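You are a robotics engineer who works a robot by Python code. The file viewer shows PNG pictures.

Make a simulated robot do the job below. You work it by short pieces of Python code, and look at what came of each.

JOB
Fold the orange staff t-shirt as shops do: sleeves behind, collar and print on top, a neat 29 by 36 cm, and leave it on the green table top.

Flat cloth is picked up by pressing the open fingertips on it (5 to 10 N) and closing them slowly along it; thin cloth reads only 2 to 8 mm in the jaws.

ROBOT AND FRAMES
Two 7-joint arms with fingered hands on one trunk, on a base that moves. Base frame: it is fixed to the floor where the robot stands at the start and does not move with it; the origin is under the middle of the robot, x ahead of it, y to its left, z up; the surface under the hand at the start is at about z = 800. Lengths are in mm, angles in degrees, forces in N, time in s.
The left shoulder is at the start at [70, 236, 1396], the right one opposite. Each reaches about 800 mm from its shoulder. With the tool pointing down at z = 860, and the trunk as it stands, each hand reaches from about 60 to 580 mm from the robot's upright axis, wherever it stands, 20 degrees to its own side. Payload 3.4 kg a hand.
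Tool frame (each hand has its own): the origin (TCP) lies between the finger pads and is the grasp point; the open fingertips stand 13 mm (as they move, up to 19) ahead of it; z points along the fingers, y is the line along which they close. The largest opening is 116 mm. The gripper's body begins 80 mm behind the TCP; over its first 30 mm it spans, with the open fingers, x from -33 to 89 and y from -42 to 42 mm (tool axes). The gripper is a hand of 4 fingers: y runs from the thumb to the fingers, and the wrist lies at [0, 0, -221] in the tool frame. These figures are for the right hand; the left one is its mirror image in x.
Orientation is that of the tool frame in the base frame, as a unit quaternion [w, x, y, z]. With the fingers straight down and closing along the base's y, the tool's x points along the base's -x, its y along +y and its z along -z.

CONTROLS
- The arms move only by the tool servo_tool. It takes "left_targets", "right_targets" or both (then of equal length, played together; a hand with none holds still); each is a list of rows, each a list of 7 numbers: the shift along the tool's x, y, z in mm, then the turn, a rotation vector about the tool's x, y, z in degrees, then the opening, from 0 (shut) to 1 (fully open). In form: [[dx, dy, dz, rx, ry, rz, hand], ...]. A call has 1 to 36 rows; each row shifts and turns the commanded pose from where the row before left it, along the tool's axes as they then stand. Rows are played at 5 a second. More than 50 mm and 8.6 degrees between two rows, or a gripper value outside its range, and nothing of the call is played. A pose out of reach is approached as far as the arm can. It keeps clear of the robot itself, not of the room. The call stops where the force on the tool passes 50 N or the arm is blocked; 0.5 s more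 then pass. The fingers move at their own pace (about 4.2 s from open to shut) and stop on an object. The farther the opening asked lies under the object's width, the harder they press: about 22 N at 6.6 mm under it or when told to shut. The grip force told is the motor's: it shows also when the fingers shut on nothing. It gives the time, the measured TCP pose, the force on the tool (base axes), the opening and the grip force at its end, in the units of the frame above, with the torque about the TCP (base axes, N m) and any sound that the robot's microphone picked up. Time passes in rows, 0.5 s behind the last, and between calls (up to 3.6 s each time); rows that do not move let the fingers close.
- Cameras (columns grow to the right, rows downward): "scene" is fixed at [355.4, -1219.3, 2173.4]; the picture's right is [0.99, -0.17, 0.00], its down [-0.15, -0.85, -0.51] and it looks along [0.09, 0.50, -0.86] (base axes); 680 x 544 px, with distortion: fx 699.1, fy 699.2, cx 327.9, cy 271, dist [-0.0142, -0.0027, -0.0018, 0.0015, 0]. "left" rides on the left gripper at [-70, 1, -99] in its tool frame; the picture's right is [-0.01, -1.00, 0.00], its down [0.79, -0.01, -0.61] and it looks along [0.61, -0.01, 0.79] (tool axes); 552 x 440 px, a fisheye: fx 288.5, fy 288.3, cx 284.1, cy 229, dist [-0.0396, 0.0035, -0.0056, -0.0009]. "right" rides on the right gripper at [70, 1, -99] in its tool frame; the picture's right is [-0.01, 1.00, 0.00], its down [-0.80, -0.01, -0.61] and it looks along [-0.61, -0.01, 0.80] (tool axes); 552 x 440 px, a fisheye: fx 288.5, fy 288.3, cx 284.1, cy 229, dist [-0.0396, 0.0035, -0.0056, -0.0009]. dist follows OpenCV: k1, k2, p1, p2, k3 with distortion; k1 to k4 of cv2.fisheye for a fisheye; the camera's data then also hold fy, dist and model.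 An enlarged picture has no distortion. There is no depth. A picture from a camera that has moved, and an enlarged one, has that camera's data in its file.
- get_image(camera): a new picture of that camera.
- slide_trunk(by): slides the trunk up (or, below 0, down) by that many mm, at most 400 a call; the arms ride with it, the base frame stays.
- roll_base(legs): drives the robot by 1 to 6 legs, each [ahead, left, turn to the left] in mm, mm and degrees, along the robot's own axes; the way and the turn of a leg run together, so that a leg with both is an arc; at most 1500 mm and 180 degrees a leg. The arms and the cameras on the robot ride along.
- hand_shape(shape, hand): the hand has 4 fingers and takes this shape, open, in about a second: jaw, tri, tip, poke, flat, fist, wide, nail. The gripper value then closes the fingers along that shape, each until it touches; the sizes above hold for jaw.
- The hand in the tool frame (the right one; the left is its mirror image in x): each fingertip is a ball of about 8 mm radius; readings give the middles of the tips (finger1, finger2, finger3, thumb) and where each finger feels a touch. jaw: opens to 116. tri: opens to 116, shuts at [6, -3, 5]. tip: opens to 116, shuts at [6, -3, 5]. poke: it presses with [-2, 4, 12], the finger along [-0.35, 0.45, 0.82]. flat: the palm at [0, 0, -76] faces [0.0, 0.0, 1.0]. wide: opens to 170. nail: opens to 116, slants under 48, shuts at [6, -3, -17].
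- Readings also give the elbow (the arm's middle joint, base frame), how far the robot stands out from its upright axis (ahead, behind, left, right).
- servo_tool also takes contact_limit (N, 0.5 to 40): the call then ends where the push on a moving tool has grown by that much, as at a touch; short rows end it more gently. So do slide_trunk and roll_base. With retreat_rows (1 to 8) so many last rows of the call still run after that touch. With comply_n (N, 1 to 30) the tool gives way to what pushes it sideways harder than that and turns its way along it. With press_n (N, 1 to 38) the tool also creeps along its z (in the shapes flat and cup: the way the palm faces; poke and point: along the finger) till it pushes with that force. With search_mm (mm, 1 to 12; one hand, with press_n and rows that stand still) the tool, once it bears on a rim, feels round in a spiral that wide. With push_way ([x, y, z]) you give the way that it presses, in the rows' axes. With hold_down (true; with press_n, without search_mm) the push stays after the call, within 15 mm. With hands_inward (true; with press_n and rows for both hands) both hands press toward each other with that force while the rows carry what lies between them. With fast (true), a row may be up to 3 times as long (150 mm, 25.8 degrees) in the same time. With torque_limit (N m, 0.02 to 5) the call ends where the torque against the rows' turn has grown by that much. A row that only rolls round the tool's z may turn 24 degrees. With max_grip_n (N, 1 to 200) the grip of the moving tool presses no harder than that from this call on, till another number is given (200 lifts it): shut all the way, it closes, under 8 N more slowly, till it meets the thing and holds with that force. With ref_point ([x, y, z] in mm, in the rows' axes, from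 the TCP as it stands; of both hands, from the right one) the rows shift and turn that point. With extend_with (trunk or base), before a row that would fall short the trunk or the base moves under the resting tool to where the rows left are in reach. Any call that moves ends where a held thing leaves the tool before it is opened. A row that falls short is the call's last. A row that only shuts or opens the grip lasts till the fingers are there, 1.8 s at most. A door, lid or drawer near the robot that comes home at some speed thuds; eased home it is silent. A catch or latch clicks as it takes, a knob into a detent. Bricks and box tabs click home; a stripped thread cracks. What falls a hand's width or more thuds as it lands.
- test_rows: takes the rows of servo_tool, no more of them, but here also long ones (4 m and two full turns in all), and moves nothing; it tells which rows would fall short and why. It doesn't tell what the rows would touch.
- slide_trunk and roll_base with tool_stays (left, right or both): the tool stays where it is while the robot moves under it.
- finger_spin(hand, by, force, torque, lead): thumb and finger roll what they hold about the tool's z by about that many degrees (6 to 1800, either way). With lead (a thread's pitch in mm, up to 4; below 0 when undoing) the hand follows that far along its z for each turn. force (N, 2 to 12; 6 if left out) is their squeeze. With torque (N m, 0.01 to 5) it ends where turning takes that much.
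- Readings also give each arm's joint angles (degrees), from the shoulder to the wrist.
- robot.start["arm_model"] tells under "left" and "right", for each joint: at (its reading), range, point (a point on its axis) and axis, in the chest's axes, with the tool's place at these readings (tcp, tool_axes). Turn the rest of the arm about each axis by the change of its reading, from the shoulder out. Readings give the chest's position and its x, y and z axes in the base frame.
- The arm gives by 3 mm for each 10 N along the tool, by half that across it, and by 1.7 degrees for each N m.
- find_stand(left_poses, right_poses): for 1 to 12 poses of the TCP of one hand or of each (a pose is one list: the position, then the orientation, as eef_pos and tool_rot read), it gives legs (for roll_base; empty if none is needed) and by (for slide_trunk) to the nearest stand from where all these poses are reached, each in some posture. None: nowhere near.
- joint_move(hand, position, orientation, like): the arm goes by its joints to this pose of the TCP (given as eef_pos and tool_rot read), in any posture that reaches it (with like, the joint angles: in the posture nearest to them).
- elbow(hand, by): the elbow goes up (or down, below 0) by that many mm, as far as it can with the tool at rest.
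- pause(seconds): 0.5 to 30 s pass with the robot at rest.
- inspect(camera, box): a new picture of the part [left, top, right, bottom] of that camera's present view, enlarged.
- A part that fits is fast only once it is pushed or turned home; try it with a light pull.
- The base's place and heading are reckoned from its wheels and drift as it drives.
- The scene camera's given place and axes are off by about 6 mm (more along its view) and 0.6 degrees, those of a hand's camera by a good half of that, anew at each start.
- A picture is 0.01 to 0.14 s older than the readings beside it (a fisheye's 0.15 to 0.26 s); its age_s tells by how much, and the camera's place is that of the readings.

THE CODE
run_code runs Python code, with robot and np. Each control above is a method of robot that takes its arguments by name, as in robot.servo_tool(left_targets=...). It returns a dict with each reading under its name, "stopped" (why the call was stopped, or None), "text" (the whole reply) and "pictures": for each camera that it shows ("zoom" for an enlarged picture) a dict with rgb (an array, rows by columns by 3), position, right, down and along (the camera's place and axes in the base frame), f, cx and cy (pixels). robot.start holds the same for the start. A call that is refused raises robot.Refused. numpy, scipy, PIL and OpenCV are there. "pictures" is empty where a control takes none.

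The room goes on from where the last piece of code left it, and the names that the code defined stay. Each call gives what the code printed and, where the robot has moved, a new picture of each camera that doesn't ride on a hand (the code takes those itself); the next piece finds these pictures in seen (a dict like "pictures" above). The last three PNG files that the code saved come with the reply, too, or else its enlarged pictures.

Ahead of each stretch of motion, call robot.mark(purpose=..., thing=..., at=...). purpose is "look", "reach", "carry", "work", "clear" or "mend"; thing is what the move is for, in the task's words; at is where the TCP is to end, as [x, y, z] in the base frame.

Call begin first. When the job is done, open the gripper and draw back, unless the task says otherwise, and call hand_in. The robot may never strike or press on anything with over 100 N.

Request:
begin()

```text
The code runs in /workdir/runs/start0.
t: 0.0
left_eef_pos: [473.7, -33.6, 1084.2]
left_tool_rot: [0.0, 0.0, 1.0, 0.001]
left_force: [0.0, 0.0, 0.0]
left_moment: [0.0, 0.0, 0.0]
left_opening: 115.9
left_grip_force: 0.0
left_shape: jaw
left_fingertips: [[-18.9, 65.9, 6.0], [19.6, 65.9, 5.0], [19.2, -66.0, 5.2], [-19.3, -65.8, 5.4]]
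left_joint angles: [49.0, -2.9, -51.8, 76.0, -142.8, 108.6, -35.2]
left_elbow: [287.0, 200.0, 1231.0]
right_eef_pos: [342.2, -454.8, 1067.2]
right_tool_rot: [-0.001, 0.0, 1.0, 0.001]
right_force: [0.0, 0.0, 0.0]
right_moment: [0.0, 0.0, 0.0]
right_opening: 115.9
right_grip_force: 0.0
right_shape: jaw
right_fingertips: [[18.6, 65.0, 4.4], [-18.5, 65.8, 4.8], [-18.7, -66.4, 4.9], [19.3, -65.8, 4.8]]
right_joint angles: [10.1, 103.8, -38.8, 114.3, 91.5, -58.8, -71.9]
right_elbow: [84.0, -506.0, 1447.0]
trunk travel left (down, up): [-903.0, 37.0]
robot x, y, heading: [-2.9, 1.1, 0.0]
stands out: [570.0, 260.0, 300.0, 570.0]
chest position: [3.1, -2.6, 1396.0]
chest axes: [[1.0, 0.0, -0.0022], [0.0, 1.0, 0.0019], [0.0022, -0.0019, 1.0]]
at 0 s; pictures: scene
```

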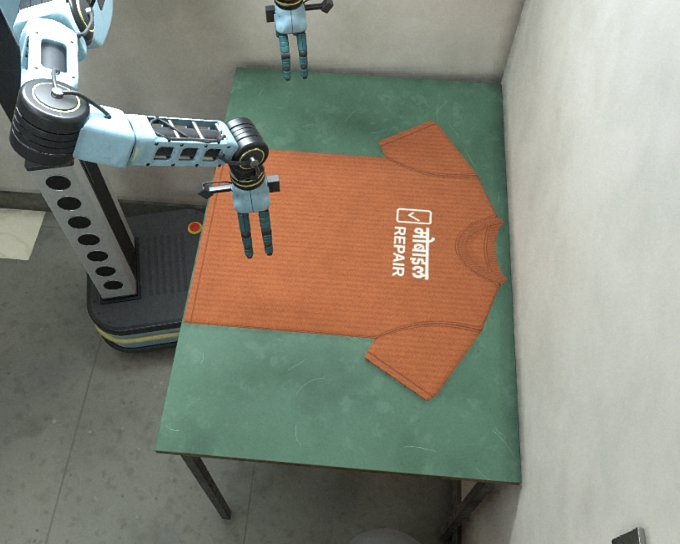

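```python
import numpy as np, cv2, json
from PIL import Image
print(robot.start.keys())
p=robot.start['pictures']['scene']
print({k:v for k,v in p.items() if k!='rgb'})
print(robot.start['arm_model'])
print(robot.start['text'])
r=robot.inspect(camera='scene',box=[140,50,540,490])
print(r['text'])
z=r['pictures']['zoom']
print({k:v for k,v in z.items() if k!='rgb'}, z['rgb'].shape)
```

```text
dict_keys(['stopped', 'text', 't', 'left_eef_pos', 'left_tool_rot', 'left_force', 'left_moment', 'left_opening', 'left_grip_force', 'left_shape', 'left_fingertips', 'left_joint angles', 'left_elbow', 'right_eef_pos', 'right_tool_rot', 'right_force', 'right_moment', 'right_opening', 'right_grip_force', 'right_shape', 'right_fingertips', 'right_joint angles', 'right_elbow', 'trunk travel left (down, up)', 'robot x, y, heading', 'stands out', 'chest position', 'chest axes', 'pictures', 'arm_model'])
{'position': array([  355.4, -1219.3,  2173.4]), 'right': array([ 0.9854, -0.1701,  0.    ]), 'down': array([-0.1463, -0.8477, -0.5099]), 'along': array([ 0.0867,  0.5025, -0.8602]), 'f': 699.1, 'cx': 327.9, 'cy': 271.0, 'fy': 699.2, 'dist': array([-0.0142, -0.0027, -0.0018,  0.0015,  0.    ]), 'model': 'radial', 'age_s': 0.046}
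{'left': {'at': [49.03, -2.93, -51.83, 76.05, -142.83, 108.62, -35.16], 'range': [[-66.0, 170.0], [-23.0, 147.0], [-147.0, 147.0], [2.0, 144.0], [-164.0, 164.0], [-115.0, 115.0], [-172.0, 172.0]], 'point': [[66.9, 171.8, -0.1], [66.9, 238.7, -0.2], [128.9, 234.4, -53.8], [284.2, 201.9, -164.6], [355.6, 130.7, -154.8], [468.0, -29.0, -88.1], [468.2, -29.1, -143.1]], 'axis': [[0.0, -1.0, 0.0019], [0.6539, 0.0014, 0.7565], [-0.7556, 0.0524, 0.653], [-0.5381, -0.6182, -0.5729], [-0.5448, 0.7737, -0.3233], [0.8173, 0.5762, 0.0015], [-0.0037, 0.0026, 1.0]], 'slides': [False, False, False, False, False, False, False], 'tcp': [468.8, -29.6, -309.5], 'tool_axes': [[-1.0, -0.0004, -0.0037], [-0.0004, 1.0, -0.0026], [0.0037, -0.0026, -1.0]]}, 'right': {'at': [10.1, 103.76, -38.79, 114.35, 91.52, -58.82, -71.95], 'range': [[-66.0, 170.0], [-23.0, 147.0], [-147.0, 147.0], [2.0, 144.0], [-164.0, 164.0], [-115.0, 115.0], [-172.0, 172.0]], 'point': [[66.9, -166.6, 0.6], [66.9, -233.5, 0.7], [63.4, -313.1, 20.0], [80.4, -503.3, 52.0], [168.8, -504.8, 2.6], [336.9, -450.4, -104.0], [337.0, -450.5, -159.0]], 'axis': [[0.0, -1.0, 0.0019], [-0.9841, -0.0003, -0.1775], [-0.0422, -0.9709, 0.2359], [0.4821, 0.187, 0.8559], [0.8147, 0.2637, -0.5165], [0.3094, -0.9509, 0.0026], [0.0021, -0.002, -1.0]], 'slides': [False, False, False, False, False, False, False], 'tcp': [337.4, -450.9, -325.4], 'tool_axes': [[-1.0, 0.0005, -0.0021], [0.0005, 1.0, -0.002], [0.0021, -0.002, -1.0]]}}
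t: 0.0
left_eef_pos: [473.7, -33.6, 1084.2]
left_tool_rot: [0.0, 0.0, 1.0, 0.001]
left_force: [0.0, 0.0, 0.0]
left_moment: [0.0, 0.0, 0.0]
left_opening: 115.9
left_grip_force: 0.0
left_shape: jaw
left_fingertips: [[-18.9, 65.9, 6.0], [19.6, 65.9, 5.0], [19.2, -66.0, 5.2], [-19.3, -65.8, 5.4]]
left_joint angles: [49.0, -2.9, -51.8, 76.0, -142.8, 108.6, -35.2]
left_elbow: [287.0, 200.0, 1231.0]
right_eef_pos: [342.2, -454.8, 1067.2]
right_tool_rot: [-0.001, 0.0, 1.0, 0.001]
right_force: [0.0, 0.0, 0.0]
right_moment: [0.0, 0.0, 0.0]
right_opening: 115.9
right_grip_force: 0.0
right_shape: jaw
right_fingertips: [[18.6, 65.0, 4.4], [-18.5, 65.8, 4.8], [-18.7, -66.4, 4.9], [19.3, -65.8, 4.8]]
right_joint angles: [10.1, 103.8, -38.8, 114.3, 91.5, -58.8, -71.9]
right_elbow: [84.0, -506.0, 1447.0]
trunk travel left (down, up): [-903.0, 37.0]
robot x, y, heading: [-2.9, 1.1, 0.0]
stands out: [570.0, 260.0, 300.0, 570.0]
chest position: [3.1, -2.6, 1396.0]
chest axes: [[1.0, 0.0, -0.0022], [0.0, 1.0, 0.0019], [0.0022, -0.0019, 1.0]]
1.24 times; it has an f, cx and cy of its own
{'position': array([  355.4, -1219.3,  2173.4]), 'right': array([ 0.9854, -0.1701,  0.    ]), 'down': array([-0.1463, -0.8477, -0.5099]), 'along': array([ 0.0867,  0.5025, -0.8602]), 'f': 863.7, 'cx': 325.3, 'cy': 273.2, 'age_s': 0.046} (545, 680, 3)
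at 0 s; pictures: 002_zoom.png
```

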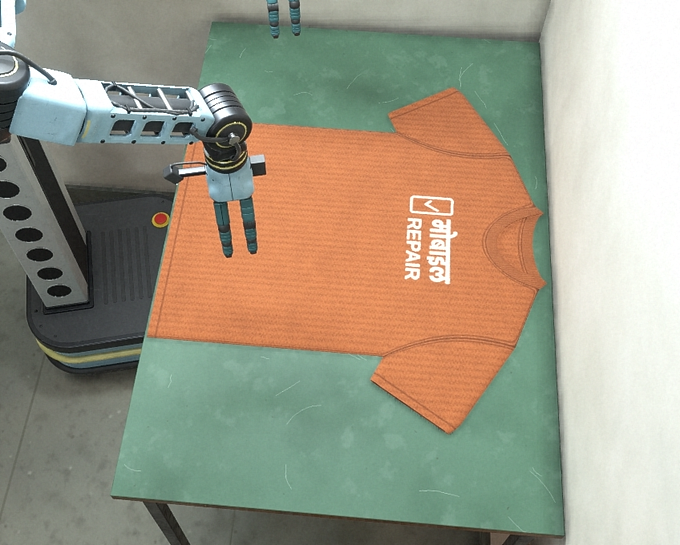

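```python
def ray(p,u,v):
    if 'dist' in p and p.get('model')=='radial':
        K=np.array([[p['f'],0,p['cx']],[0,p.get('fy',p['f']),p['cy']],[0,0,1]])
        x,y=cv2.undistortPoints(np.array([[[u,v]]],float),K,np.array(p['dist'],float))[0,0]
    elif 'dist' in p:
        K=np.array([[p['f'],0,p['cx']],[0,p.get('fy',p['f']),p['cy']],[0,0,1]])
        x,y=cv2.fisheye.undistortPoints(np.array([[[u,v]]],float),K,np.array(p['dist'],float))[0,0]
    else:
        x=(u-p['cx'])/p['f'];y=(v-p['cy'])/p['f']
    return x*np.array(p['right'])+y*np.array(p['down'])+np.array(p['along'])
def bp(p,u,v,z=800):
    d=ray(p,u,v);o=np.array(p['position']);return o+d*(z-o[2])/d[2]
def proj(p,P):
    P=np.asarray(P,float).reshape(-1,3)-np.array(p['position'])
    c=np.stack([P@np.array(p['right']),P@np.array(p['down']),P@np.array(p['along'])],1)
    x=c[:,0]/c[:,2];y=c[:,1]/c[:,2]
    if 'dist' in p and p.get('model')=='radial':
        k1,k2,p1,p2,k3=p['dist'];r2=x*x+y*y;s=1+k1*r2+k2*r2**2+k3*r2**3
        x,y=x*s+2*p1*x*y+p2*(r2+2*x*x),y*s+p1*(r2+2*y*y)+2*p2*x*y
    elif 'dist' in p:
        rr=np.hypot(c[:,0],c[:,1])+1e-9;th=np.arctan2(rr,c[:,2]);k=p['dist']
        td=th*(1+k[0]*th**2+k[1]*th**4+k[2]*th**6+k[3]*th**8)
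        x=c[:,0]/rr*td;y=c[:,1]/rr*td
    return np.stack([x*p['f']+p['cx'],y*p.get('fy',p['f'])+p['cy']],1)
def ortho(p,x0=100,x1=1150,y0=-1000,y1=300,z=800,s=1.0,grid=100,name=None):
    # picture: right=+x, up=+y
    xs=np.arange(x0,x1,1/s);ys=np.arange(y1,y0,-1/s)
    X,Y=np.meshgrid(xs,ys)
    uv=proj(p,np.stack([X,Y,np.full_like(X,z)],-1)).reshape(X.shape+(2,)).astype(np.float32)
    im=cv2.remap(np.ascontiguousarray(p['rgb']),uv[...,0],uv[...,1],cv2.INTER_CUBIC)
    out=im.copy()
    if grid:
        for gx in range(int(np.ceil(x0/grid))*grid,int(x1),grid):
            u=int((gx-x0)*s);ov=out.copy();cv2.line(ov,(u,0),(u,out.shape[0]),(255,255,0),1);out=cv2.addWeighted(ov,.35,out,.65,0);cv2.putText(out,str(gx),(u+2,12),0,0.4,(255,255,255),1)
        for gy in range(int(np.ceil(y0/grid))*grid,int(y1),grid):
            v=int((y1-gy)*s);ov=out.copy();cv2.line(ov,(0,v),(out.shape[1],v),(255,255,0),1);out=cv2.addWeighted(ov,.35,out,.65,0);cv2.putText(out,str(gy),(2,v-2),0,0.4,(255,255,255),1)
    if name: Image.fromarray(out).save(name)
    return im
S0=robot.start['pictures']['scene']
for n,(u,v) in dict(t1=(236,68),t2=(502,82),t3=(520,482),t4=(156,450),hemR=(184,322),hemL=(219,150),armR=(373,338),cuffR1=(365,357),cuffR2=(429,400),shR=(482,328),neckR=(505,282),neckL=(502,222),shL=(477,176),cuffL2=(435,121),cuffL1=(379,143),armL=(383,157)).items():
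    print(n,bp(S0,u,v).round())
ortho(S0,name='o.png',s=0.8)
L=robot.get_image(camera='left')['pictures']['left'];R=robot.get_image(camera='right')['pictures']['right']
Image.fromarray(L['rgb']).save('l.png');Image.fromarray(R['rgb']).save('r.png')
print({k:v for k,v in L.items() if k!='rgb'})
print({k:v for k,v in R.items() if k!='rgb'})
```

```text
t1 [354. 268. 800.]
t2 [1062.   91.  800.]
t3 [ 780. -950.  800.]
t4 [  86. -767.  800.]
hemR [ 161. -492.  800.]
hemL [281. -17. 800.]
armR [ 561. -600.  800.]
cuffR1 [ 535. -640.  800.]
cuffR2 [ 646. -757.  800.]
shR [ 800. -617.  800.]
neckR [ 884. -514.  800.]
neckL [ 925. -354.  800.]
shL [ 905. -210.  800.]
cuffL2 [847. -15. 800.]
cuffL1 [687. -64. 800.]
armL [ 688. -111.  800.]
{'position': array([ 543. ,  -33.3, 1183. ]), 'right': array([ 0.0102, -1.    , -0.0015]), 'down': array([-0.794, -0.009,  0.608]), 'along': array([-0.608, -0.005, -0.794]), 'f': 288.5, 'cx': 284.1, 'cy': 229.0, 'fy': 288.3, 'dist': array([-0.0396,  0.0035, -0.0056, -0.0009]), 'model': 'fisheye', 'age_s': 0.231}
{'position': array([ 271.9, -454.7, 1167. ]), 'right': array([0.0088, 1.    , 0.0021]), 'down': array([ 0.7968, -0.0082,  0.6043]), 'along': array([ 0.6043, -0.0036, -0.7968]), 'f': 288.5, 'cx': 284.1, 'cy': 229.0, 'fy': 288.3, 'dist': array([-0.0396,  0.0035, -0.0056, -0.0009]), 'model': 'fisheye', 'age_s': 0.2}
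at 0 s; pictures: o.png, l.png, r.png
```

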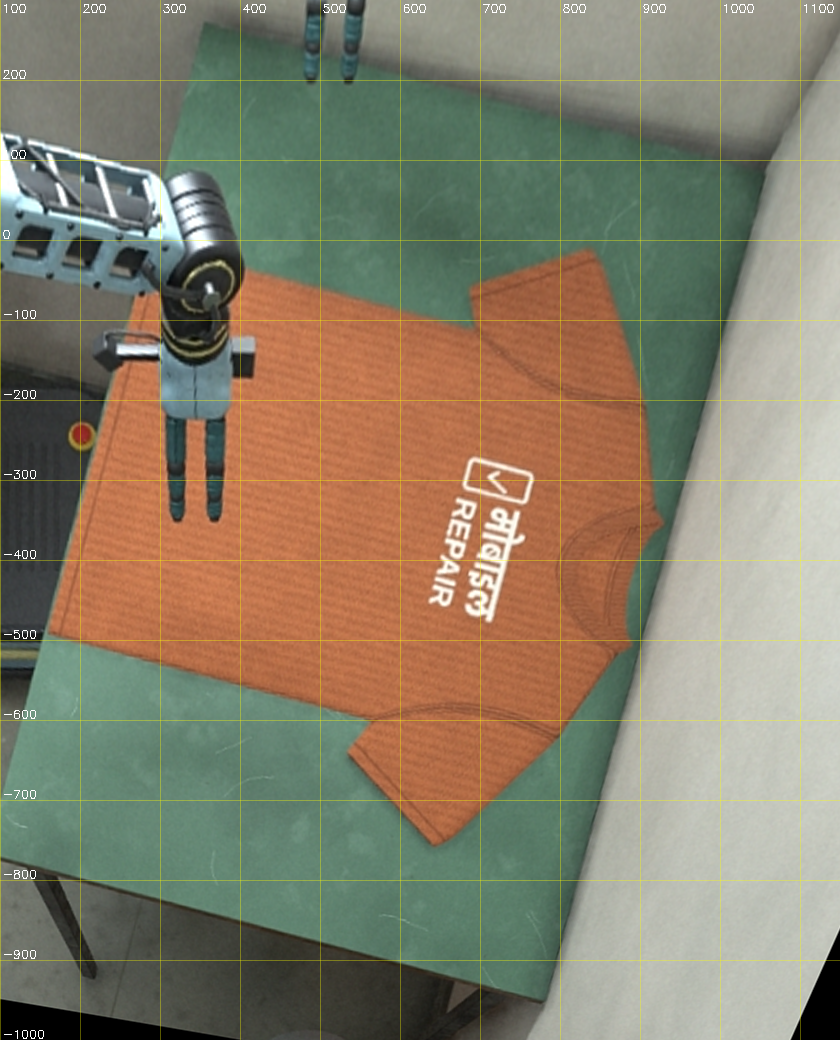

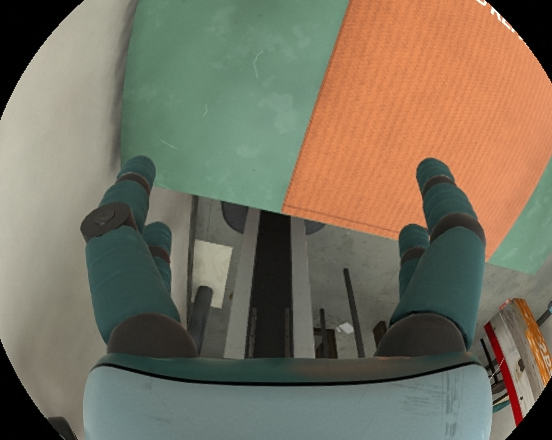

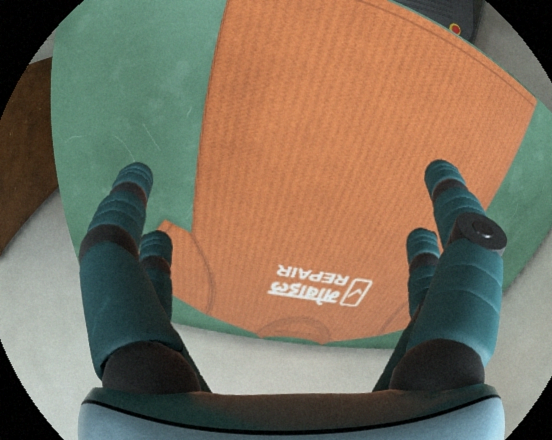

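```python
def zoom(cam,box,name=None):
    z=robot.inspect(camera=cam,box=box)['pictures']['zoom']
    if name: Image.fromarray(z['rgb']).save(name)
    return z
z1=zoom('scene',[420,190,540,340],'z1.png')
z2=zoom('scene',[150,270,270,366],'z2.png')
z3=zoom('scene',[0,0,300,380],'z3.png')
```

```text
at 0 s; pictures: z1.png, z2.png, z3.png
```

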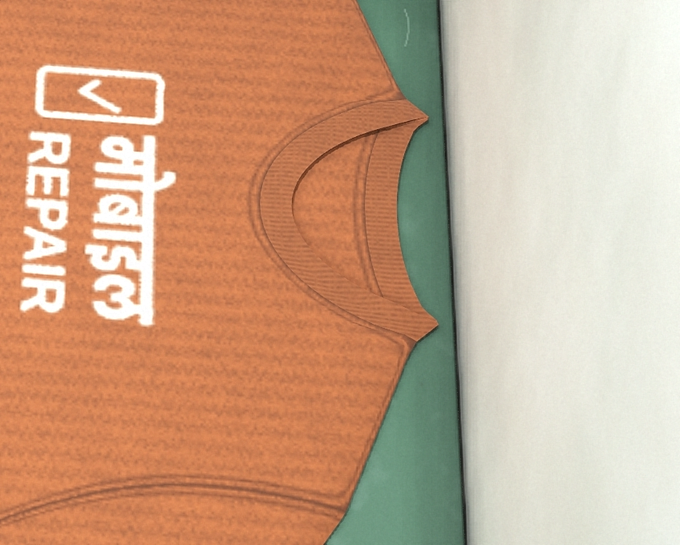

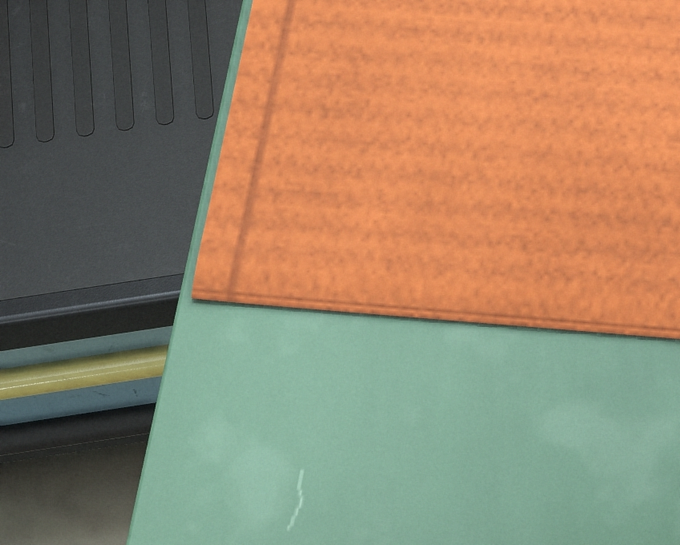

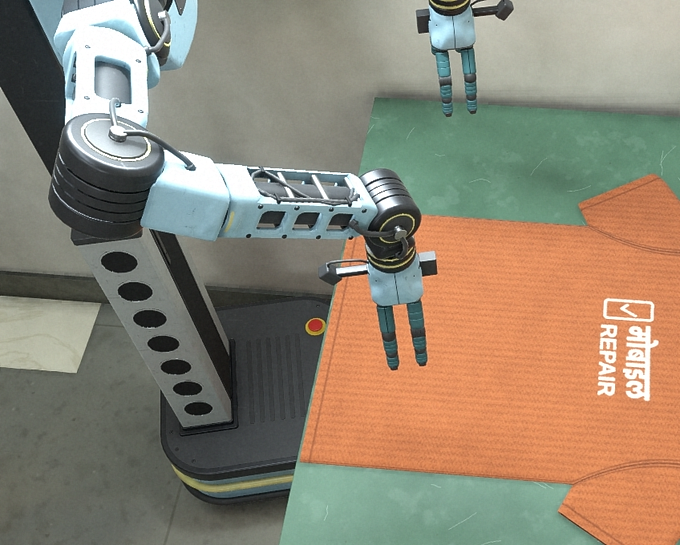

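```python
z4=zoom('left',[230,160,360,264],'z4.png')
z5=zoom('left',[150,150,450,390],'z5.png')
z6=zoom('scene',[340,300,490,420],'z6.png')
```

```text
at 0 s; pictures: z4.png, z5.png, z6.png
```

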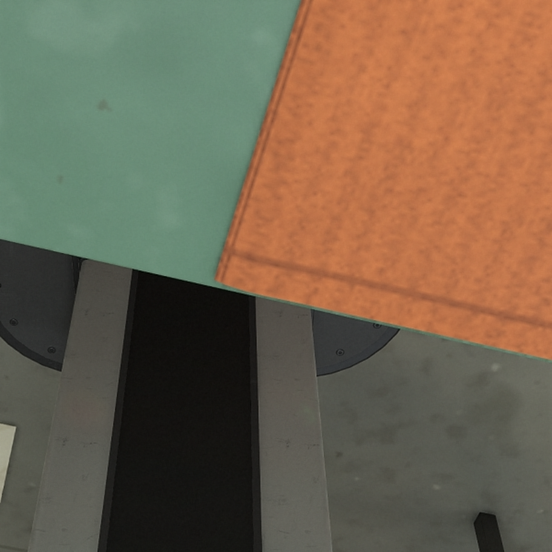

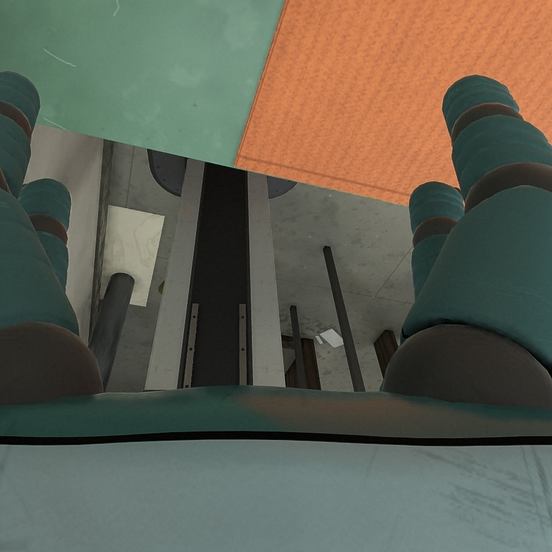

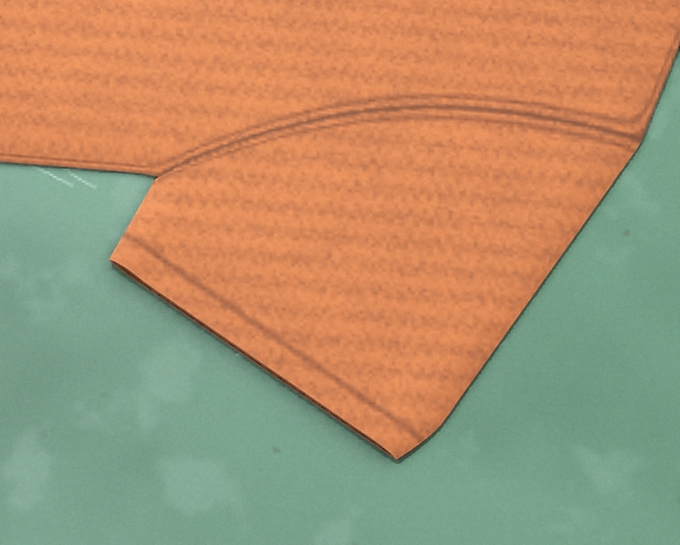

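```python
def tri(obs):
    A=np.zeros((3,3));b=np.zeros(3)
    for p,u,v in obs:
        d=ray(p,u,v);d/=np.linalg.norm(d);M=np.eye(3)-np.outer(d,d);A+=M;b+=M@np.array(p['position'])
    X=np.linalg.solve(A,b)
    return X,[round(float(np.linalg.norm(np.cross(ray(p,u,v)/np.linalg.norm(ray(p,u,v)),X-np.array(p['position'])))),1) for p,u,v in obs]
print('hemL left cam',bp(z4,217,283,803), 'hemR scene',bp(z2,192,298,803))
print('hemR left cam',bp(L,486,260,803),'hemL right cam',bp(R,537,102,803))
print(tri([(z4,217,283),(R,537,102)]),tri([(z2,192,298),(L,486,260)]))
print('neck tips',bp(z1,429,119,803),bp(z1,438,324,803),bp(R,326,345,803),bp(R,263,340,803))
print('cuff',bp(z6,111,262,803),bp(z6,397,461,803),bp(z6,156,178,803),bp(R,162,220,803),bp(R,193,232,803))
print('wall foot',bp(S0,0,207,0),bp(S0,200,212,0),bp(z3,0,297,0),bp(z3,320,305,0))
print('leg',bp(S0,228,517,0),bp(S0,445,540,0),bp(S0,190,458,760))
for zz in (200,250,300):
    print(zz,'col',bp(z3,183,428,zz).round(),bp(z3,233,424,zz).round(),bp(z3,230,343,zz).round(),'base',bp(z3,162,430,zz).round(),bp(z3,230,472,zz).round(),bp(z3,295,462,zz).round(),bp(z3,315,297,zz).round())
ortho(L,x0=100,x1=900,y0=-700,y1=400,name='a.png',s=0.8);ortho(R,x0=100,x1=1100,y0=-950,y1=200,name='b.png',s=0.8)
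```

```text
hemL left cam [284.70477211 -31.13880759 803.        ] hemR scene [ 160.6035444  -494.42933849  803.        ]
hemR left cam [ 167.44613122 -500.81816873  803.        ] hemL right cam [278.9895605  -20.37150014 803.        ]
(array([282.20167756, -29.18848743, 806.47843147]), [4.5, 4.5]) (array([ 164.69406763, -498.08230796,  805.24377917]), [4.2, 4.2])
neck tips [ 929.6458451  -359.18722452  803.        ] [ 889.20472017 -509.25259676  803.        ] [ 918.19442172 -353.40185924  803.        ] [ 887.02452837 -510.69912616  803.        ]
cuff [ 533.5797473  -643.11603047  803.        ] [ 642.09287252 -760.91050253  803.        ] [ 563.17161028 -604.31392232  803.        ] [ 527.14532455 -658.32839625  803.        ] [ 552.63669002 -607.39172836  803.        ]
wall foot [-618.45915497  544.7187203     0.        ] [138.78927963 390.27689209   0.        ] [-711.2712445   560.55190985    0.        ] [130.71982669 388.63233379   0.        ]
leg [ 132.76318382 -744.43367457    0.        ] [ 757.38683211 -918.32142941    0.        ] [ 145.97937917 -781.88895921  760.        ]
200 col [-178.  -45.  200.] [-67. -54. 200.] [-66. 167. 200.] base [-224.  -42.  200.] [ -77. -174.  200.] [  65. -173.  200.] [141. 267. 200.]
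250 col [-164.  -75.  250.] [-56. -84. 250.] [-56. 132. 250.] base [-209.  -72.  250.] [ -66. -200.  250.] [  72. -200.  250.] [147. 229. 250.]
300 col [-151. -105.  300.] [ -45. -113.  300.] [-45.  97. 300.] base [-195. -102.  300.] [ -55. -227.  300.] [  80. -226.  300.] [152. 191. 300.]
at 0 s; pictures: a.png, b.png
```

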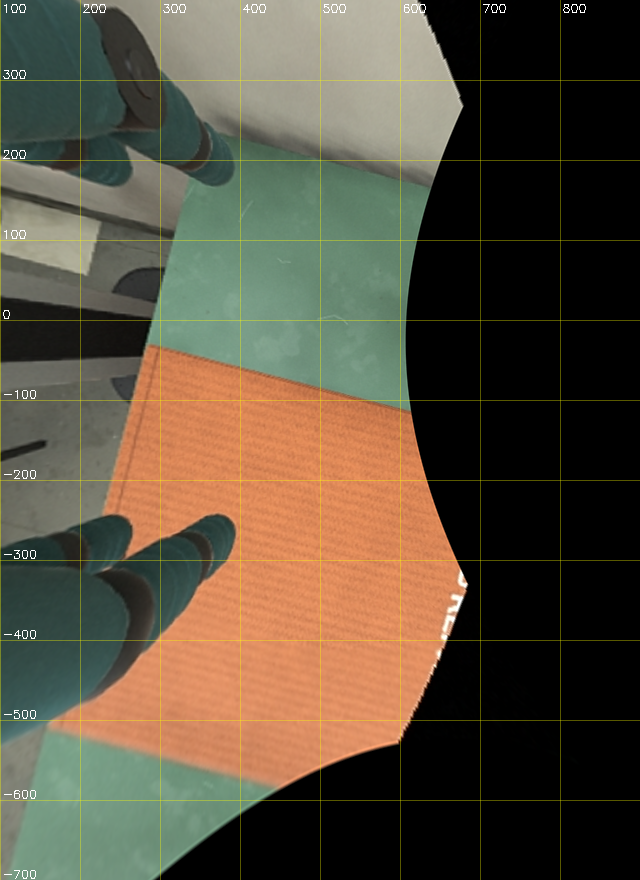

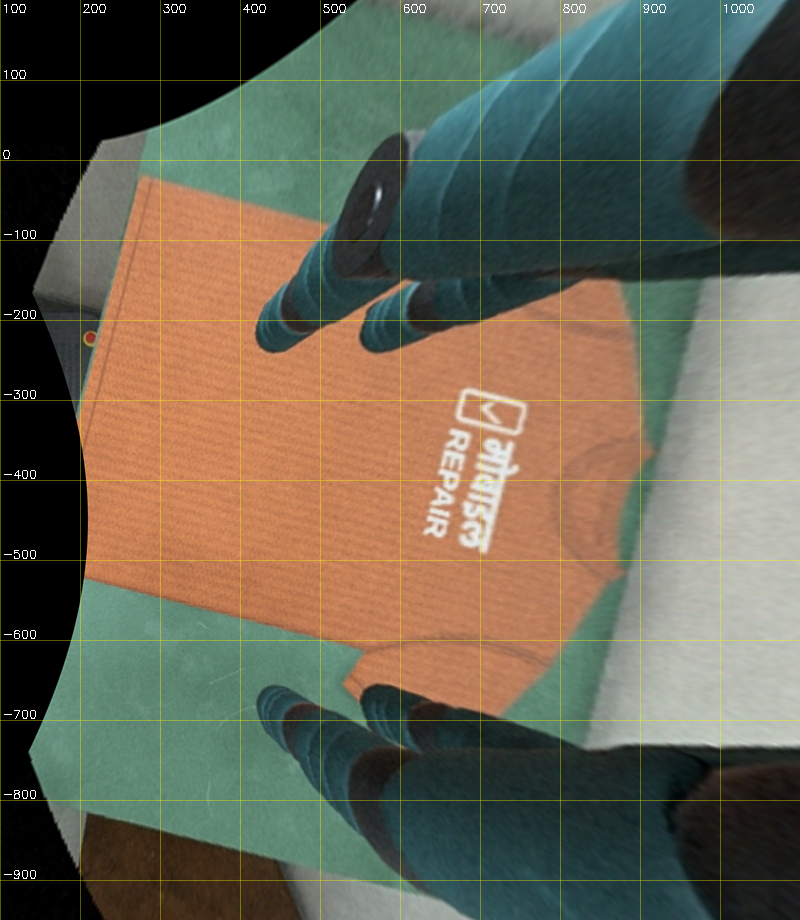

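```python
from scipy.spatial.transform import Rotation as Rot, Slerp
A0=np.radians(-14.35);O=np.array([223,-264.5,0.]);U=np.array([np.cos(A0),np.sin(A0),0]);V=np.array([-np.sin(A0),np.cos(A0),0]);Z=np.array([0,0,1.])
TB=np.stack([U,V,Z],1)
def T2B(p): return O+TB@np.asarray(p,float)
def B2T(p): return TB.T@(np.asarray(p,float)-O)
SCORR=np.array([2.,-8.,0])
def fixs(p):
    q=dict(p);q['position']=np.array(p['position'])+SCORR;return q
def orthoT(p,u0=-100,u1=780,v0=-600,v1=600,z=803,s=0.8,grid=100,name=None,marks=()):
    # as the robot sees it: up=+u, left=+v
    vs=np.arange(v1,v0,-1/s);us=np.arange(u1,u0,-1/s)
    VV,UU=np.meshgrid(vs,us)
    P=O+UU[...,None]*U+VV[...,None]*V+z*Z
    uv=proj(p,P).reshape(UU.shape+(2,)).astype(np.float32)
    im=cv2.remap(np.ascontiguousarray(p['rgb']),uv[...,0],uv[...,1],cv2.INTER_CUBIC)
    out=im.copy()
    if grid:
        ov=out.copy()
        for g in range(int(np.ceil(v0/grid))*grid,int(v1),grid):
            c=int(round((v1-g)*s));cv2.line(ov,(c,0),(c,out.shape[0]),(255,255,0),1)
        for g in range(int(np.ceil(u0/grid))*grid,int(u1),grid):
            r=int(round((u1-g)*s));cv2.line(ov,(0,r),(out.shape[1],r),(255,255,0),1)
        out=cv2.addWeighted(ov,.3,out,.7,0)
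        for g in range(int(np.ceil(v0/grid))*grid,int(v1),grid):
            cv2.putText(out,str(g),(int((v1-g)*s)+2,12),0,0.4,(255,255,255),1)
        for g in range(int(np.ceil(u0/grid))*grid,int(u1),grid):
            cv2.putText(out,str(g),(2,int((u1-g)*s)-2),0,0.4,(255,255,255),1)
    for m in marks: cv2.circle(out,(int((v1-m[1])*s),int((u1-m[0])*s)),3,(0,0,255),-1)
    if name: Image.fromarray(out).save(name)
    return im
zz=zoom('scene',[140,50,540,490])
orthoT(fixs(zz),name='o.png',s=0.9)
for n,(p,u,v) in dict(neckL=(z1,429,119),neckR=(z1,438,324),nbaseL=(z1,399,94),nbaseR=(z1,413,341),shR=(z1,349,507),cuff1=(z6,111,262),cuff2=(z6,397,461),arm=(z6,156,178),sh=(z6,643,141),hemR=(z2,192,298),t1=(S0,236,68),t2=(S0,502,82),t3=(S0,520,482),t4=(S0,156,450),cL2=(S0,435,121),cL1=(S0,379,143),aL=(S0,383,157),shL=(S0,477,176)).items():
    print(n,B2T(bp(fixs(p),u,v,803)).round())
print('robot',B2T([0,0,0]),'wall',B2T([135,385,0]),B2T([-618,540,0]),'leg',B2T([135,-752,0]))
print('hands',B2T(robot.start['left_eef_pos']),B2T(robot.start['right_eef_pos']))
```

```text
neckL [712.  76. 803.]
neckR [710. -79. 803.]
nbaseL [693.  95. 803.]
nbaseR [694. -93. 803.]
shR [ 651. -211.  803.]
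cuff1 [ 399. -297.  803.]
cuff2 [ 533. -384.  803.]
arm [ 418. -252.  803.]
sh [ 649. -214.  803.]
hemR [   0. -245.  803.]
t1 [ -0. 538. 803.]
t2 [728. 542. 803.]
t3 [ 713. -534.  803.]
t4 [  -3. -529.  803.]
cL2 [547. 386. 803.]
cL1 [404. 300. 803.]
aL [416. 254. 803.]
shL [651. 212. 803.]
robot [-281.59724075  200.97821773    0.        ] wall [-246.22941527  607.42516005    0.        ] [-1014.15158045   570.96218953     0.        ] leg [  35.56983162 -494.10022979    0.        ]
hands [ 185.65080838  285.83050458 1084.2       ] [ 162.64575475 -154.81953514 1067.2       ]
at 0 s; pictures: o.png
```

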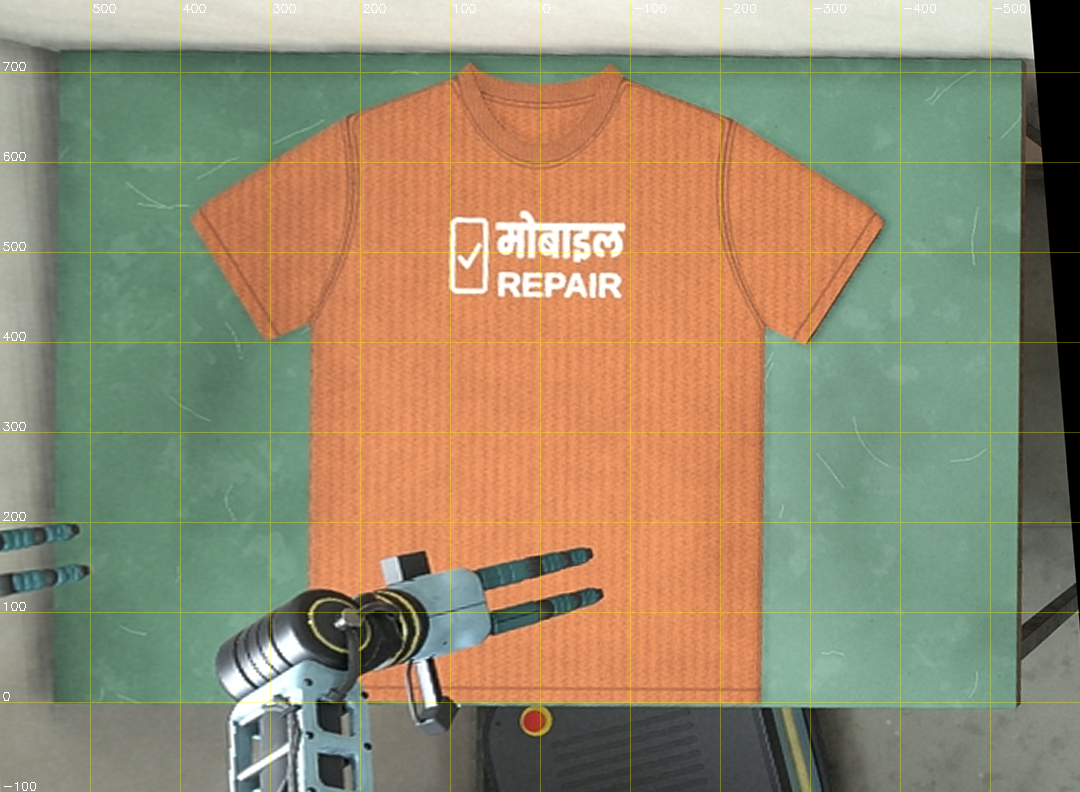

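```python
from scipy.optimize import least_squares
AM=robot.start['arm_model']
def fk(h,q):
    m=AM[h];R_=np.eye(3);t=np.zeros(3);pts=[]
    for i in range(7):
        a=np.array(m['axis'][i]);a=a/np.linalg.norm(a);p=np.array(m['point'][i])
        pts.append(R_@p+t)
        Ri=Rot.from_rotvec(a*np.radians(q[i]-m['at'][i])).as_matrix()
        t=R_@(p-Ri@p)+t;R_=R_@Ri
    return R_@np.array(m['tcp'])+t,R_@np.array(m['tool_axes']).T,np.array(pts)
def ik(h,p,Rm,q0,w=0.02):
    rg=np.array(AM[h]['range']);q0=np.clip(q0,rg[:,0]+2.1,rg[:,1]-2.1)
    def f(q):
        P,Rr,_=fk(h,q)
        return np.r_[P-p,200*Rot.from_matrix(Rr@Rm.T).as_rotvec(),w*(q-q0)]
    s=least_squares(f,q0,bounds=(rg[:,0]+2,rg[:,1]-2),max_nfev=60)
    return s.x,np.linalg.norm(s.fun[:6])
def Rz(a): return Rot.from_euler('z',a,degrees=True).as_matrix()
def tool(yhead,tilt=0,tdir=0):
    # in table axes: fingers down, closing axis heading yhead (deg from +u), fingers leaned by tilt toward heading tdir
    y=np.array([np.cos(np.radians(yhead)),np.sin(np.radians(yhead)),0]);z=np.array([0,0,-1.]);M=np.stack([np.cross(y,z),y,z],1)
    d=np.array([np.cos(np.radians(tdir)),np.sin(np.radians(tdir)),0]);ax=np.cross(z,d)
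    return Rot.from_rotvec(ax*np.radians(tilt)).as_matrix()@M
def chestrel(st,p,Rm):
    u,v,hd,zc=st;Rc=Rz(hd)
    return Rc.T@(np.array(p,float)-np.array([u,v,zc])),Rc.T@Rm
def show(h,st,p,Rm,q0):
    pc,Rc=chestrel(st,p,Rm);q,e=ik(h,pc,Rc,np.array(q0,float));pts=fk(h,q)[2]
    el=Rz(st[2])@pts[3]+np.array([st[0],st[1],st[3]])
    print(h,st,np.round(p),'rel',pc.round(),'q',q.round(),'err',round(e,1),'elbowT',el.round());return q
qL0=np.array(AM['left']['at']);qR0=np.array(AM['right']['at'])
for st in [(-110,-100,60,1150),(-110,-60,55,1150),(-120,-40,50,1130),(-120,-100,50,1130)]:
    for tl in (0,10):
        show('right',st,(632,145,815),tool(90,tl,0),qR0)
    show('left',st,(32,145,815),tool(90),qL0)
    show('left',st,(32,145,815),tool(-90),qL0+np.array([0,0,0,0,0,0,150]))
    show('left',st,(32,145,815),tool(90),[10,100,-40,110,90,-60,70])
    show('left',st,(32,145,815),tool(90),[10,100,40,110,-90,-60,70])
```

```text
right (-110, -100, 60, 1150) [632 145 815] rel [ 583. -520. -335.] q [ 72.  32. -41.  11.  49. -79. -55.] err 14.7 elbowT [ 357.  -20. 1097.]
right (-110, -100, 60, 1150) [632 145 815] rel [ 583. -520. -335.] q [ 66.  41. -57.  32.  59. -77. -41.] err 0.1 elbowT [ 371.  -59. 1076.]
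left (-110, -100, 60, 1150) [ 32 145 815] rel [ 283.   -0. -335.] q [  40.   16.  -72.  119. -134.  111.  -63.] err 0.0 elbowT [-237.  258.  948.]
left (-110, -100, 60, 1150) [ 32 145 815] rel [ 283.   -0. -335.] q [  36.   15.  -70.  119. -137.  113.  114.] err 0.0 elbowT [-238.  246.  937.]
left (-110, -100, 60, 1150) [ 32 145 815] rel [ 283.   -0. -335.] q [  42.   17.  -74.  119.   48. -109.  119.] err 0.0 elbowT [-236.  267.  956.]
left (-110, -100, 60, 1150) [ 32 145 815] rel [ 283.   -0. -335.] q [-64. 145.  48. 139. -98.  41. -51.] err 93.7 elbowT [-294.  338. 1236.]
right (-110, -60, 55, 1150) [632 145 815] rel [ 594. -490. -335.] q [ 73.  30. -55.  12.  61. -79. -56.] err 11.6 elbowT [ 356.   -9. 1097.]
right (-110, -60, 55, 1150) [632 145 815] rel [ 594. -490. -335.] q [ 65.  41. -57.  38.  59. -78. -41.] err 0.1 elbowT [ 371.  -59. 1072.]
left (-110, -60, 55, 1150) [ 32 145 815] rel [ 249.    1. -335.] q [  37.   17.  -75.  125. -136.  112.  -54.] err 0.0 elbowT [-212.  300.  939.]
left (-110, -60, 55, 1150) [ 32 145 815] rel [ 249.    1. -335.] q [  36.   16.  -74.  125. -137.  113.  126.] err 0.0 elbowT [-213.  297.  937.]
left (-110, -60, 55, 1150) [ 32 145 815] rel [ 249.    1. -335.] q [  38.   17.  -75.  125.   45. -112.  127.] err 0.0 elbowT [-212.  302.  941.]
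left (-110, -60, 55, 1150) [ 32 145 815] rel [ 249.    1. -335.] q [-64. 145.  48. 142. -99.  42. -43.] err 93.8 elbowT [-255.  392. 1236.]
right (-120, -40, 50, 1130) [632 145 815] rel [ 625. -457. -315.] q [ 76.  26. -51.  11.  56. -80. -57.] err 19.5 elbowT [ 341.  -11. 1087.]
right (-120, -40, 50, 1130) [632 145 815] rel [ 625. -457. -315.] q [ 73.  31. -61.  25.  60. -77. -48.] err 0.1 elbowT [ 349.  -32. 1072.]
left (-120, -40, 50, 1130) [ 32 145 815] rel [ 239.    2. -315.] q [  42.   17.  -77.  128. -130.  113.  -43.] err 0.0 elbowT [-179.  341.  935.]
left (-120, -40, 50, 1130) [ 32 145 815] rel [ 239.    2. -315.] q [  42.   17.  -77.  128. -130.  113.  137.] err 0.0 elbowT [-178.  341.  935.]
left (-120, -40, 50, 1130) [ 32 145 815] rel [ 239.    2. -315.] q [  42.   17.  -77.  128.   50. -113.  137.] err 0.0 elbowT [-179.  341.  935.]
left (-120, -40, 50, 1130) [ 32 145 815] rel [ 239.    2. -315.] q [-64. 145.  52. 142. -93.  45. -40.] err 85.9 elbowT [-224.  423. 1218.]
right (-120, -100, 50, 1130) [632 145 815] rel [ 671. -419. -315.] q [ 76.  21. -49.  11.  52. -76. -53.] err 40.2 elbowT [ 330.  -51. 1087.]
right (-120, -100, 50, 1130) [632 145 815] rel [ 671. -419. -315.] q [ 76.  20. -50.  12.  46. -72. -49.] err 19.4 elbowT [ 324.  -44. 1084.]
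left (-120, -100, 50, 1130) [ 32 145 815] rel [ 285.   41. -315.] q [  39.   24.  -68.  127. -130.  113.  -55.] err 0.0 elbowT [-214.  293.  935.]
left (-120, -100, 50, 1130) [ 32 145 815] rel [ 285.   41. -315.] q [  39.   24.  -68.  127. -130.  113.  125.] err 0.0 elbowT [-214.  293.  935.]
left (-120, -100, 50, 1130) [ 32 145 815] rel [ 285.   41. -315.] q [  42.   25.  -70.  127.   52. -111.  127.] err 0.0 elbowT [-213.  302.  944.]
left (-120, -100, 50, 1130) [ 32 145 815] rel [ 285.   41. -315.] q [-64. 145.  50. 138. -95.  48. -42.] err 57.4 elbowT [-225.  363. 1217.]
at 0 s; pictures: none, as the robot has not moved
```

```python
ST=dict(robot.start)
def upd(r):
    global ST
    for k,v in r.items():
        if k!='pictures': ST[k]=v
    return r
def q2R(q): return Rot.from_quat([q[1],q[2],q[3],q[0]]).as_matrix()
def cur(h): return np.array(ST[h+'_eef_pos'],float),q2R(ST[h+'_tool_rot'])
def mkrows(p0,R0,poses):
    rows=[]
    for p,Rm,o in poses:
        rows.append([*(R0.T@(p-p0)),*np.degrees(Rot.from_matrix(R0.T@Rm).as_rotvec()),float(np.clip(o,0,1))]);p0,R0=p,Rm
    return [[float(x) for x in r] for r in rows]
def rel2B(st,p,Rm):
    # pose given in table axes for stand st -> same chest-relative pose at the present stand
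    pc,Rc=chestrel(st,p,Rm)
    Rn=Rz(ST['robot x, y, heading'][2]);c=np.array(ST['chest position'])
    return Rn@pc+c,Rn@Rc
st1=(-112,-65,60,1150);st1b=(-112,-65,60,1430);st2=(-220,-80,0,1430)
def seq(h,yh):
    s=32 if h=='left' else 632;v=220 if h=='left' else -380
    out=[(st1,(s,145,810),tool(yh,0 if h=='left' else 10,0))]
    out+=[(st2,(-220+560,v,1360),tool(yh-90,55,0)),(st2,(575,v,1350),tool(yh-90,65,0)),(st2,(310,v,1090),tool(yh-90,50,0)),(st2,(40,v,830),tool(yh-90,35,0))]
    return out
for h,yh,q0 in (('right',90,qR0),('left',90,qL0),('left',-90,qL0+np.array([0,0,0,0,0,0,150]))):
    q=q0
    for st,p,Rm in seq(h,yh): q=show(h,st,p,Rm,q)
    poses=[(*rel2B(st,p,Rm),0.5) for st,p,Rm in seq(h,yh)]
    if yh==-90: poses=[(poses[0][0]+[0,0,0],Rz(70)@cur(h)[1],.5)]+poses
    r=robot.test_rows(**{h+'_targets':mkrows(*cur(h),poses)})
    print(r['text']);print({k:v for k,v in r.items() if k!='text'})
```

```text
right (-112, -65, 60, 1150) [632 145 810] rel [ 554. -539. -340.] q [ 59.  50. -53.  45.  60. -79. -39.] err 0.0 elbowT [ 379.  -69. 1066.]
right (-220, -80, 0, 1430) [ 340 -380 1360] rel [ 560. -300.  -70.] q [ 33.  51. -10. 124.  40. -85.  32.] err 0.0 elbowT [ -34. -524. 1299.]
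right (-220, -80, 0, 1430) [ 575 -380 1350] rel [ 795. -300.  -80.] q [ 64.  23. -27.  58.  27. -50.  11.] err 0.0 elbowT [  89. -410. 1342.]
right (-220, -80, 0, 1430) [ 310 -380 1090] rel [ 530. -300. -340.] q [  1.  55. -24. 115.  14. -48.  48.] err 0.0 elbowT [-123. -530. 1264.]
right (-220, -80, 0, 1430) [  40 -380  830] rel [ 260. -300. -600.] q [-41.  30. -14.  96. -20. -19.  52.] err 0.0 elbowT [-288. -446. 1231.]
every row is in reach
right fingertips at the last pose, as now bent (base frame): [[319.0, -283.0, 831.0], [319.0, -321.0, 831.0], [211.0, -321.0, 755.0], [211.0, -283.0, 755.0]]
{'stopped': None, 'every row is in reach': '', 'right fingertips at the last pose, as now bent (base frame)': [[319.0, -283.0, 831.0], [319.0, -321.0, 831.0], [211.0, -321.0, 755.0], [211.0, -283.0, 755.0]], 'pictures': {}}
left (-112, -65, 60, 1150) [ 32 145 810] rel [ 254.  -20. -340.] q [  39.   13.  -77.  120. -136.  111.  -58.] err 0.0 elbowT [-225.  282.  942.]
left (-220, -80, 0, 1430) [ 340  220 1360] rel [560. 300. -70.] q [  61.   74.  -47.  124. -129.   69. -131.] err 0.0 elbowT [ -58.  415. 1399.]
left (-220, -80, 0, 1430) [ 575  220 1350] rel [795. 300. -80.] q [  75.   34.  -58.   59. -139.   43. -153.] err 0.0 elbowT [  84.  290. 1384.]
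left (-220, -80, 0, 1430) [ 310  220 1090] rel [ 530.  300. -340.] q [  -4.   43.  -13.  115. -162.   52. -148.] err 5.8 elbowT [-139.  341. 1224.]
left (-220, -80, 0, 1430) [ 40 220 830] rel [ 260.  300. -600.] q [ -42.   25.   -5.   95. -162.   16. -170.] err 19.9 elbowT [-299.  272. 1226.]
left hand would fall short: row 4, 5 (row 4: joint 5 at its end (1 is at the shoulder); short by 16.0 mm and 1.0 degrees; another posture of the arm reaches the last pose; with extend_with the robot looks for a place from which the rows are in reach)
left fingertips at the last pose, as now bent (base frame): [[319.0, 279.0, 830.0], [319.0, 317.0, 830.0], [211.0, 317.0, 754.0], [211.0, 279.0, 754.0]]
{'stopped': None, 'left hand would fall short': 'row 4, 5 (row 4: joint 5 at its end (1 is at the shoulder); short by 16.0 mm and 1.0 degrees; another posture of the arm reaches the last pose; with extend_with the robot looks for a place from which the rows are in reach)', 'left fingertips at the last pose, as now bent (base frame)': [[319.0, 279.0, 830.0], [319.0, 317.0, 830.0], [211.0, 317.0, 754.0], [211.0, 279.0, 754.0]], 'pictures': {}}
left (-112, -65, 60, 1150) [ 32 145 810] rel [ 254.  -20. -340.] q [  36.   12.  -74.  120. -139.  113.  120.] err 0.0 elbowT [-228.  271.  933.]
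left (-220, -80, 0, 1430) [ 340  220 1360] rel [560. 300. -70.] q [  57.   72.  -43.  124. -130.   70.   48.] err 0.0 elbowT [ -57.  414. 1392.]
left (-220, -80, 0, 1430) [ 575  220 1350] rel [795. 300. -80.] q [  74.   33.  -54.   59. -140.   44.   26.] err 0.0 elbowT [  84.  288. 1378.]
left (-220, -80, 0, 1430) [ 310  220 1090] rel [ 530.  300. -340.] q [  -4.   43.  -12.  115. -162.   52.   32.] err 5.8 elbowT [-140.  341. 1224.]
left (-220, -80, 0, 1430) [ 40 220 830] rel [ 260.  300. -600.] q [ -43.    8.    4.   96. -162.   19.  -10.] err 0.0 elbowT [-316.  198. 1212.]
left hand would fall short: row 5, 6 (row 5: joint 5 at its end (1 is at the shoulder); short by 16.0 mm and 1.0 degrees; another posture of the arm reaches the last pose; with extend_with the robot looks for a place from which the rows are in reach)
left fingertips at the last pose, as now bent (base frame): [[211.0, 317.0, 754.0], [211.0, 279.0, 754.0], [319.0, 279.0, 830.0], [319.0, 317.0, 830.0]]
{'stopped': None, 'left hand would fall short': 'row 5, 6 (row 5: joint 5 at its end (1 is at the shoulder); short by 16.0 mm and 1.0 degrees; another posture of the arm reaches the last pose; with extend_with the robot looks for a place from which the rows are in reach)', 'left fingertips at the last pose, as now bent (base frame)': [[211.0, 317.0, 754.0], [211.0, 279.0, 754.0], [319.0, 279.0, 830.0], [319.0, 317.0, 830.0]], 'pictures': {}}
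at 0 s; pictures: scene
```

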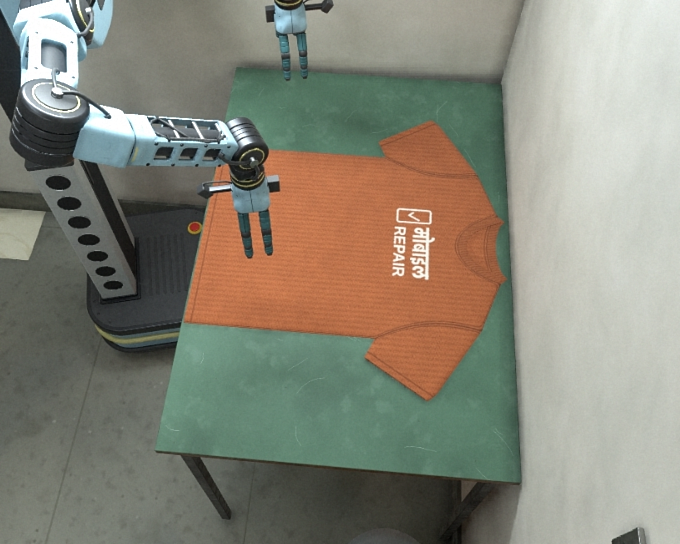

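```python
def interp(a,b,n,ease=False):
    sl=Slerp([0,1],Rot.from_matrix([a[1],b[1]]));out=[]
    for i in range(1,n+1):
        t=i/n
        if ease: t=t*t*(3-2*t)
        out.append((a[0]+(b[0]-a[0])*t,sl(t).as_matrix(),a[2]+(b[2]-a[2])*t))
    return out
def lean(Rm,axis,ang): return Rot.from_rotvec(np.array(axis,float)*np.radians(ang)).as_matrix()@Rm
for zc in (1430,1330,1250):
  for xe in (260,320):
    for tl,inw in ((30,0),(30,12),(20,0)):
        s2=(40-xe,-80,0,zc);h='left';yh=90;v=220
        M=lambda t:tool(yh-90,t,0)@Rot.from_euler('y',-inw,degrees=True).as_matrix()
        ks=[(st1,(32,145,810),tool(yh)),(s2,(s2[0]+560,v,1360),M(60)),(s2,(s2[0]+795,v,1350),M(70)),(s2,(40,v,830),M(tl))]
        ks=[(*rel2B(*k),.5) for k in ks]
        poses=[ks[0]]+interp(ks[0],ks[1],8)+interp(ks[1],ks[2],4)+interp(ks[2],ks[3],14)
        r=robot.test_rows(left_targets=mkrows(*cur(h),poses))
        print(zc,xe,tl,inw,M(tl)[:,2].round(2),r['text'].split('\n')[0][:230])
```

```text
1430 260 30 0 [ 0.5   0.   -0.87] left hand would fall short: row 20, 21, 22, 23, 24, 25, 26, 27 (row 20: joint 5 at its end (1 is at the shoulder); short by 24.0 mm and 1.0 degrees; another posture of the arm reaches the last pose; with extend_with the robot look
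1430 260 30 12 [ 0.49 -0.21 -0.85] every row is in reach
1430 260 20 0 [ 0.34  0.   -0.94] left hand would fall short: row 23, 24, 25, 26, 27 (row 23: joint 5 at its end (1 is at the shoulder); short by 41.0 mm and 3.0 degrees; another posture of the arm reaches the last pose; with extend_with the robot looks for a plac
1430 320 30 0 [ 0.5   0.   -0.87] left hand would fall short: row 21, 22, 23, 24, 25, 26, 27 (row 21: joint 5 at its end (1 is at the shoulder); short by 36.0 mm and 1.0 degrees; another posture of the arm reaches the last pose; with extend_with the robot looks fo
1430 320 30 12 [ 0.49 -0.21 -0.85] every row is in reach
1430 320 20 0 [ 0.34  0.   -0.94] left hand would fall short: row 25, 26, 27 (row 25: joint 5 at its end (1 is at the shoulder); short by 15.0 mm and 1.0 degrees; another posture of the arm reaches the last pose; with extend_with the robot looks for a place from w
1330 260 30 0 [ 0.5   0.   -0.87] left hand would fall short: row 23, 24, 25, 26, 27 (row 23: joint 5 at its end (1 is at the shoulder); short by 51.0 mm and 2.0 degrees; another posture of the arm reaches the last pose; with extend_with the robot looks for a plac
1330 260 30 12 [ 0.49 -0.21 -0.85] left hand would fall short: row 13, 24, 25, 26, 27 (row 13: joint 7 at its end (1 is at the shoulder); short by 5.0 mm and 0.0 degrees; another posture of the arm reaches the last pose; with extend_with the robot looks for a place
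1330 260 20 0 [ 0.34  0.   -0.94] left hand would fall short: row 26, 27 (row 26: joint 5 at its end (1 is at the shoulder); short by 7.0 mm and 0.0 degrees; another posture of the arm reaches the last pose; with extend_with the robot looks for a place from which 
1330 320 30 0 [ 0.5   0.   -0.87] left hand would fall short: row 25, 26, 27 (row 25: joint 5 at its end (1 is at the shoulder); short by 48.0 mm and 2.0 degrees; another posture of the arm reaches the last pose; with extend_with the robot looks for a place from w
1330 320 30 12 [ 0.49 -0.21 -0.85] left hand would fall short: row 13 (row 13: joint 7 at its end (1 is at the shoulder); short by 5.0 mm and 0.0 degrees; another posture of the arm reaches the last pose; with extend_with the robot looks for a place from which the 
1330 320 20 0 [ 0.34  0.   -0.94] every row is in reach
1250 260 30 0 [ 0.5   0.   -0.87] left hand would fall short: row 24, 25, 26, 27 (row 24: joint 4 at its end (1 is at the shoulder); short by 54.0 mm and 2.0 degrees; another posture of the arm reaches the last pose; with extend_with the robot looks for a place fr
1250 260 30 12 [ 0.49 -0.21 -0.85] left hand would fall short: row 13, 27 (row 13: joint 7 at its end (1 is at the shoulder); short by 25.0 mm and 1.0 degrees; another posture of the arm reaches the last pose; with extend_with the robot looks for a place from which
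1250 260 20 0 [ 0.34  0.   -0.94] left hand would fall short: row 25, 27 (row 25: joint 4 at its end (1 is at the shoulder); short by 27.0 mm and 2.0 degrees; another posture of the arm reaches the last pose; with extend_with the robot looks for a place from which
1250 320 30 0 [ 0.5   0.   -0.87] left hand would fall short: row 26 (row 26: joint 5 at its end (1 is at the shoulder); short by 39.0 mm and 2.0 degrees; another posture of the arm reaches the last pose; with extend_with the robot looks for a place from which the
1250 320 30 12 [ 0.49 -0.21 -0.85] left hand would fall short: row 13, 14, 27 (row 13: joint 7 at its end (1 is at the shoulder); short by 25.0 mm and 1.0 degrees; another posture of the arm reaches the last pose; with extend_with the robot looks for a place from w
1250 320 20 0 [ 0.34  0.   -0.94] every row is in reach
at 0 s; pictures: scene
```

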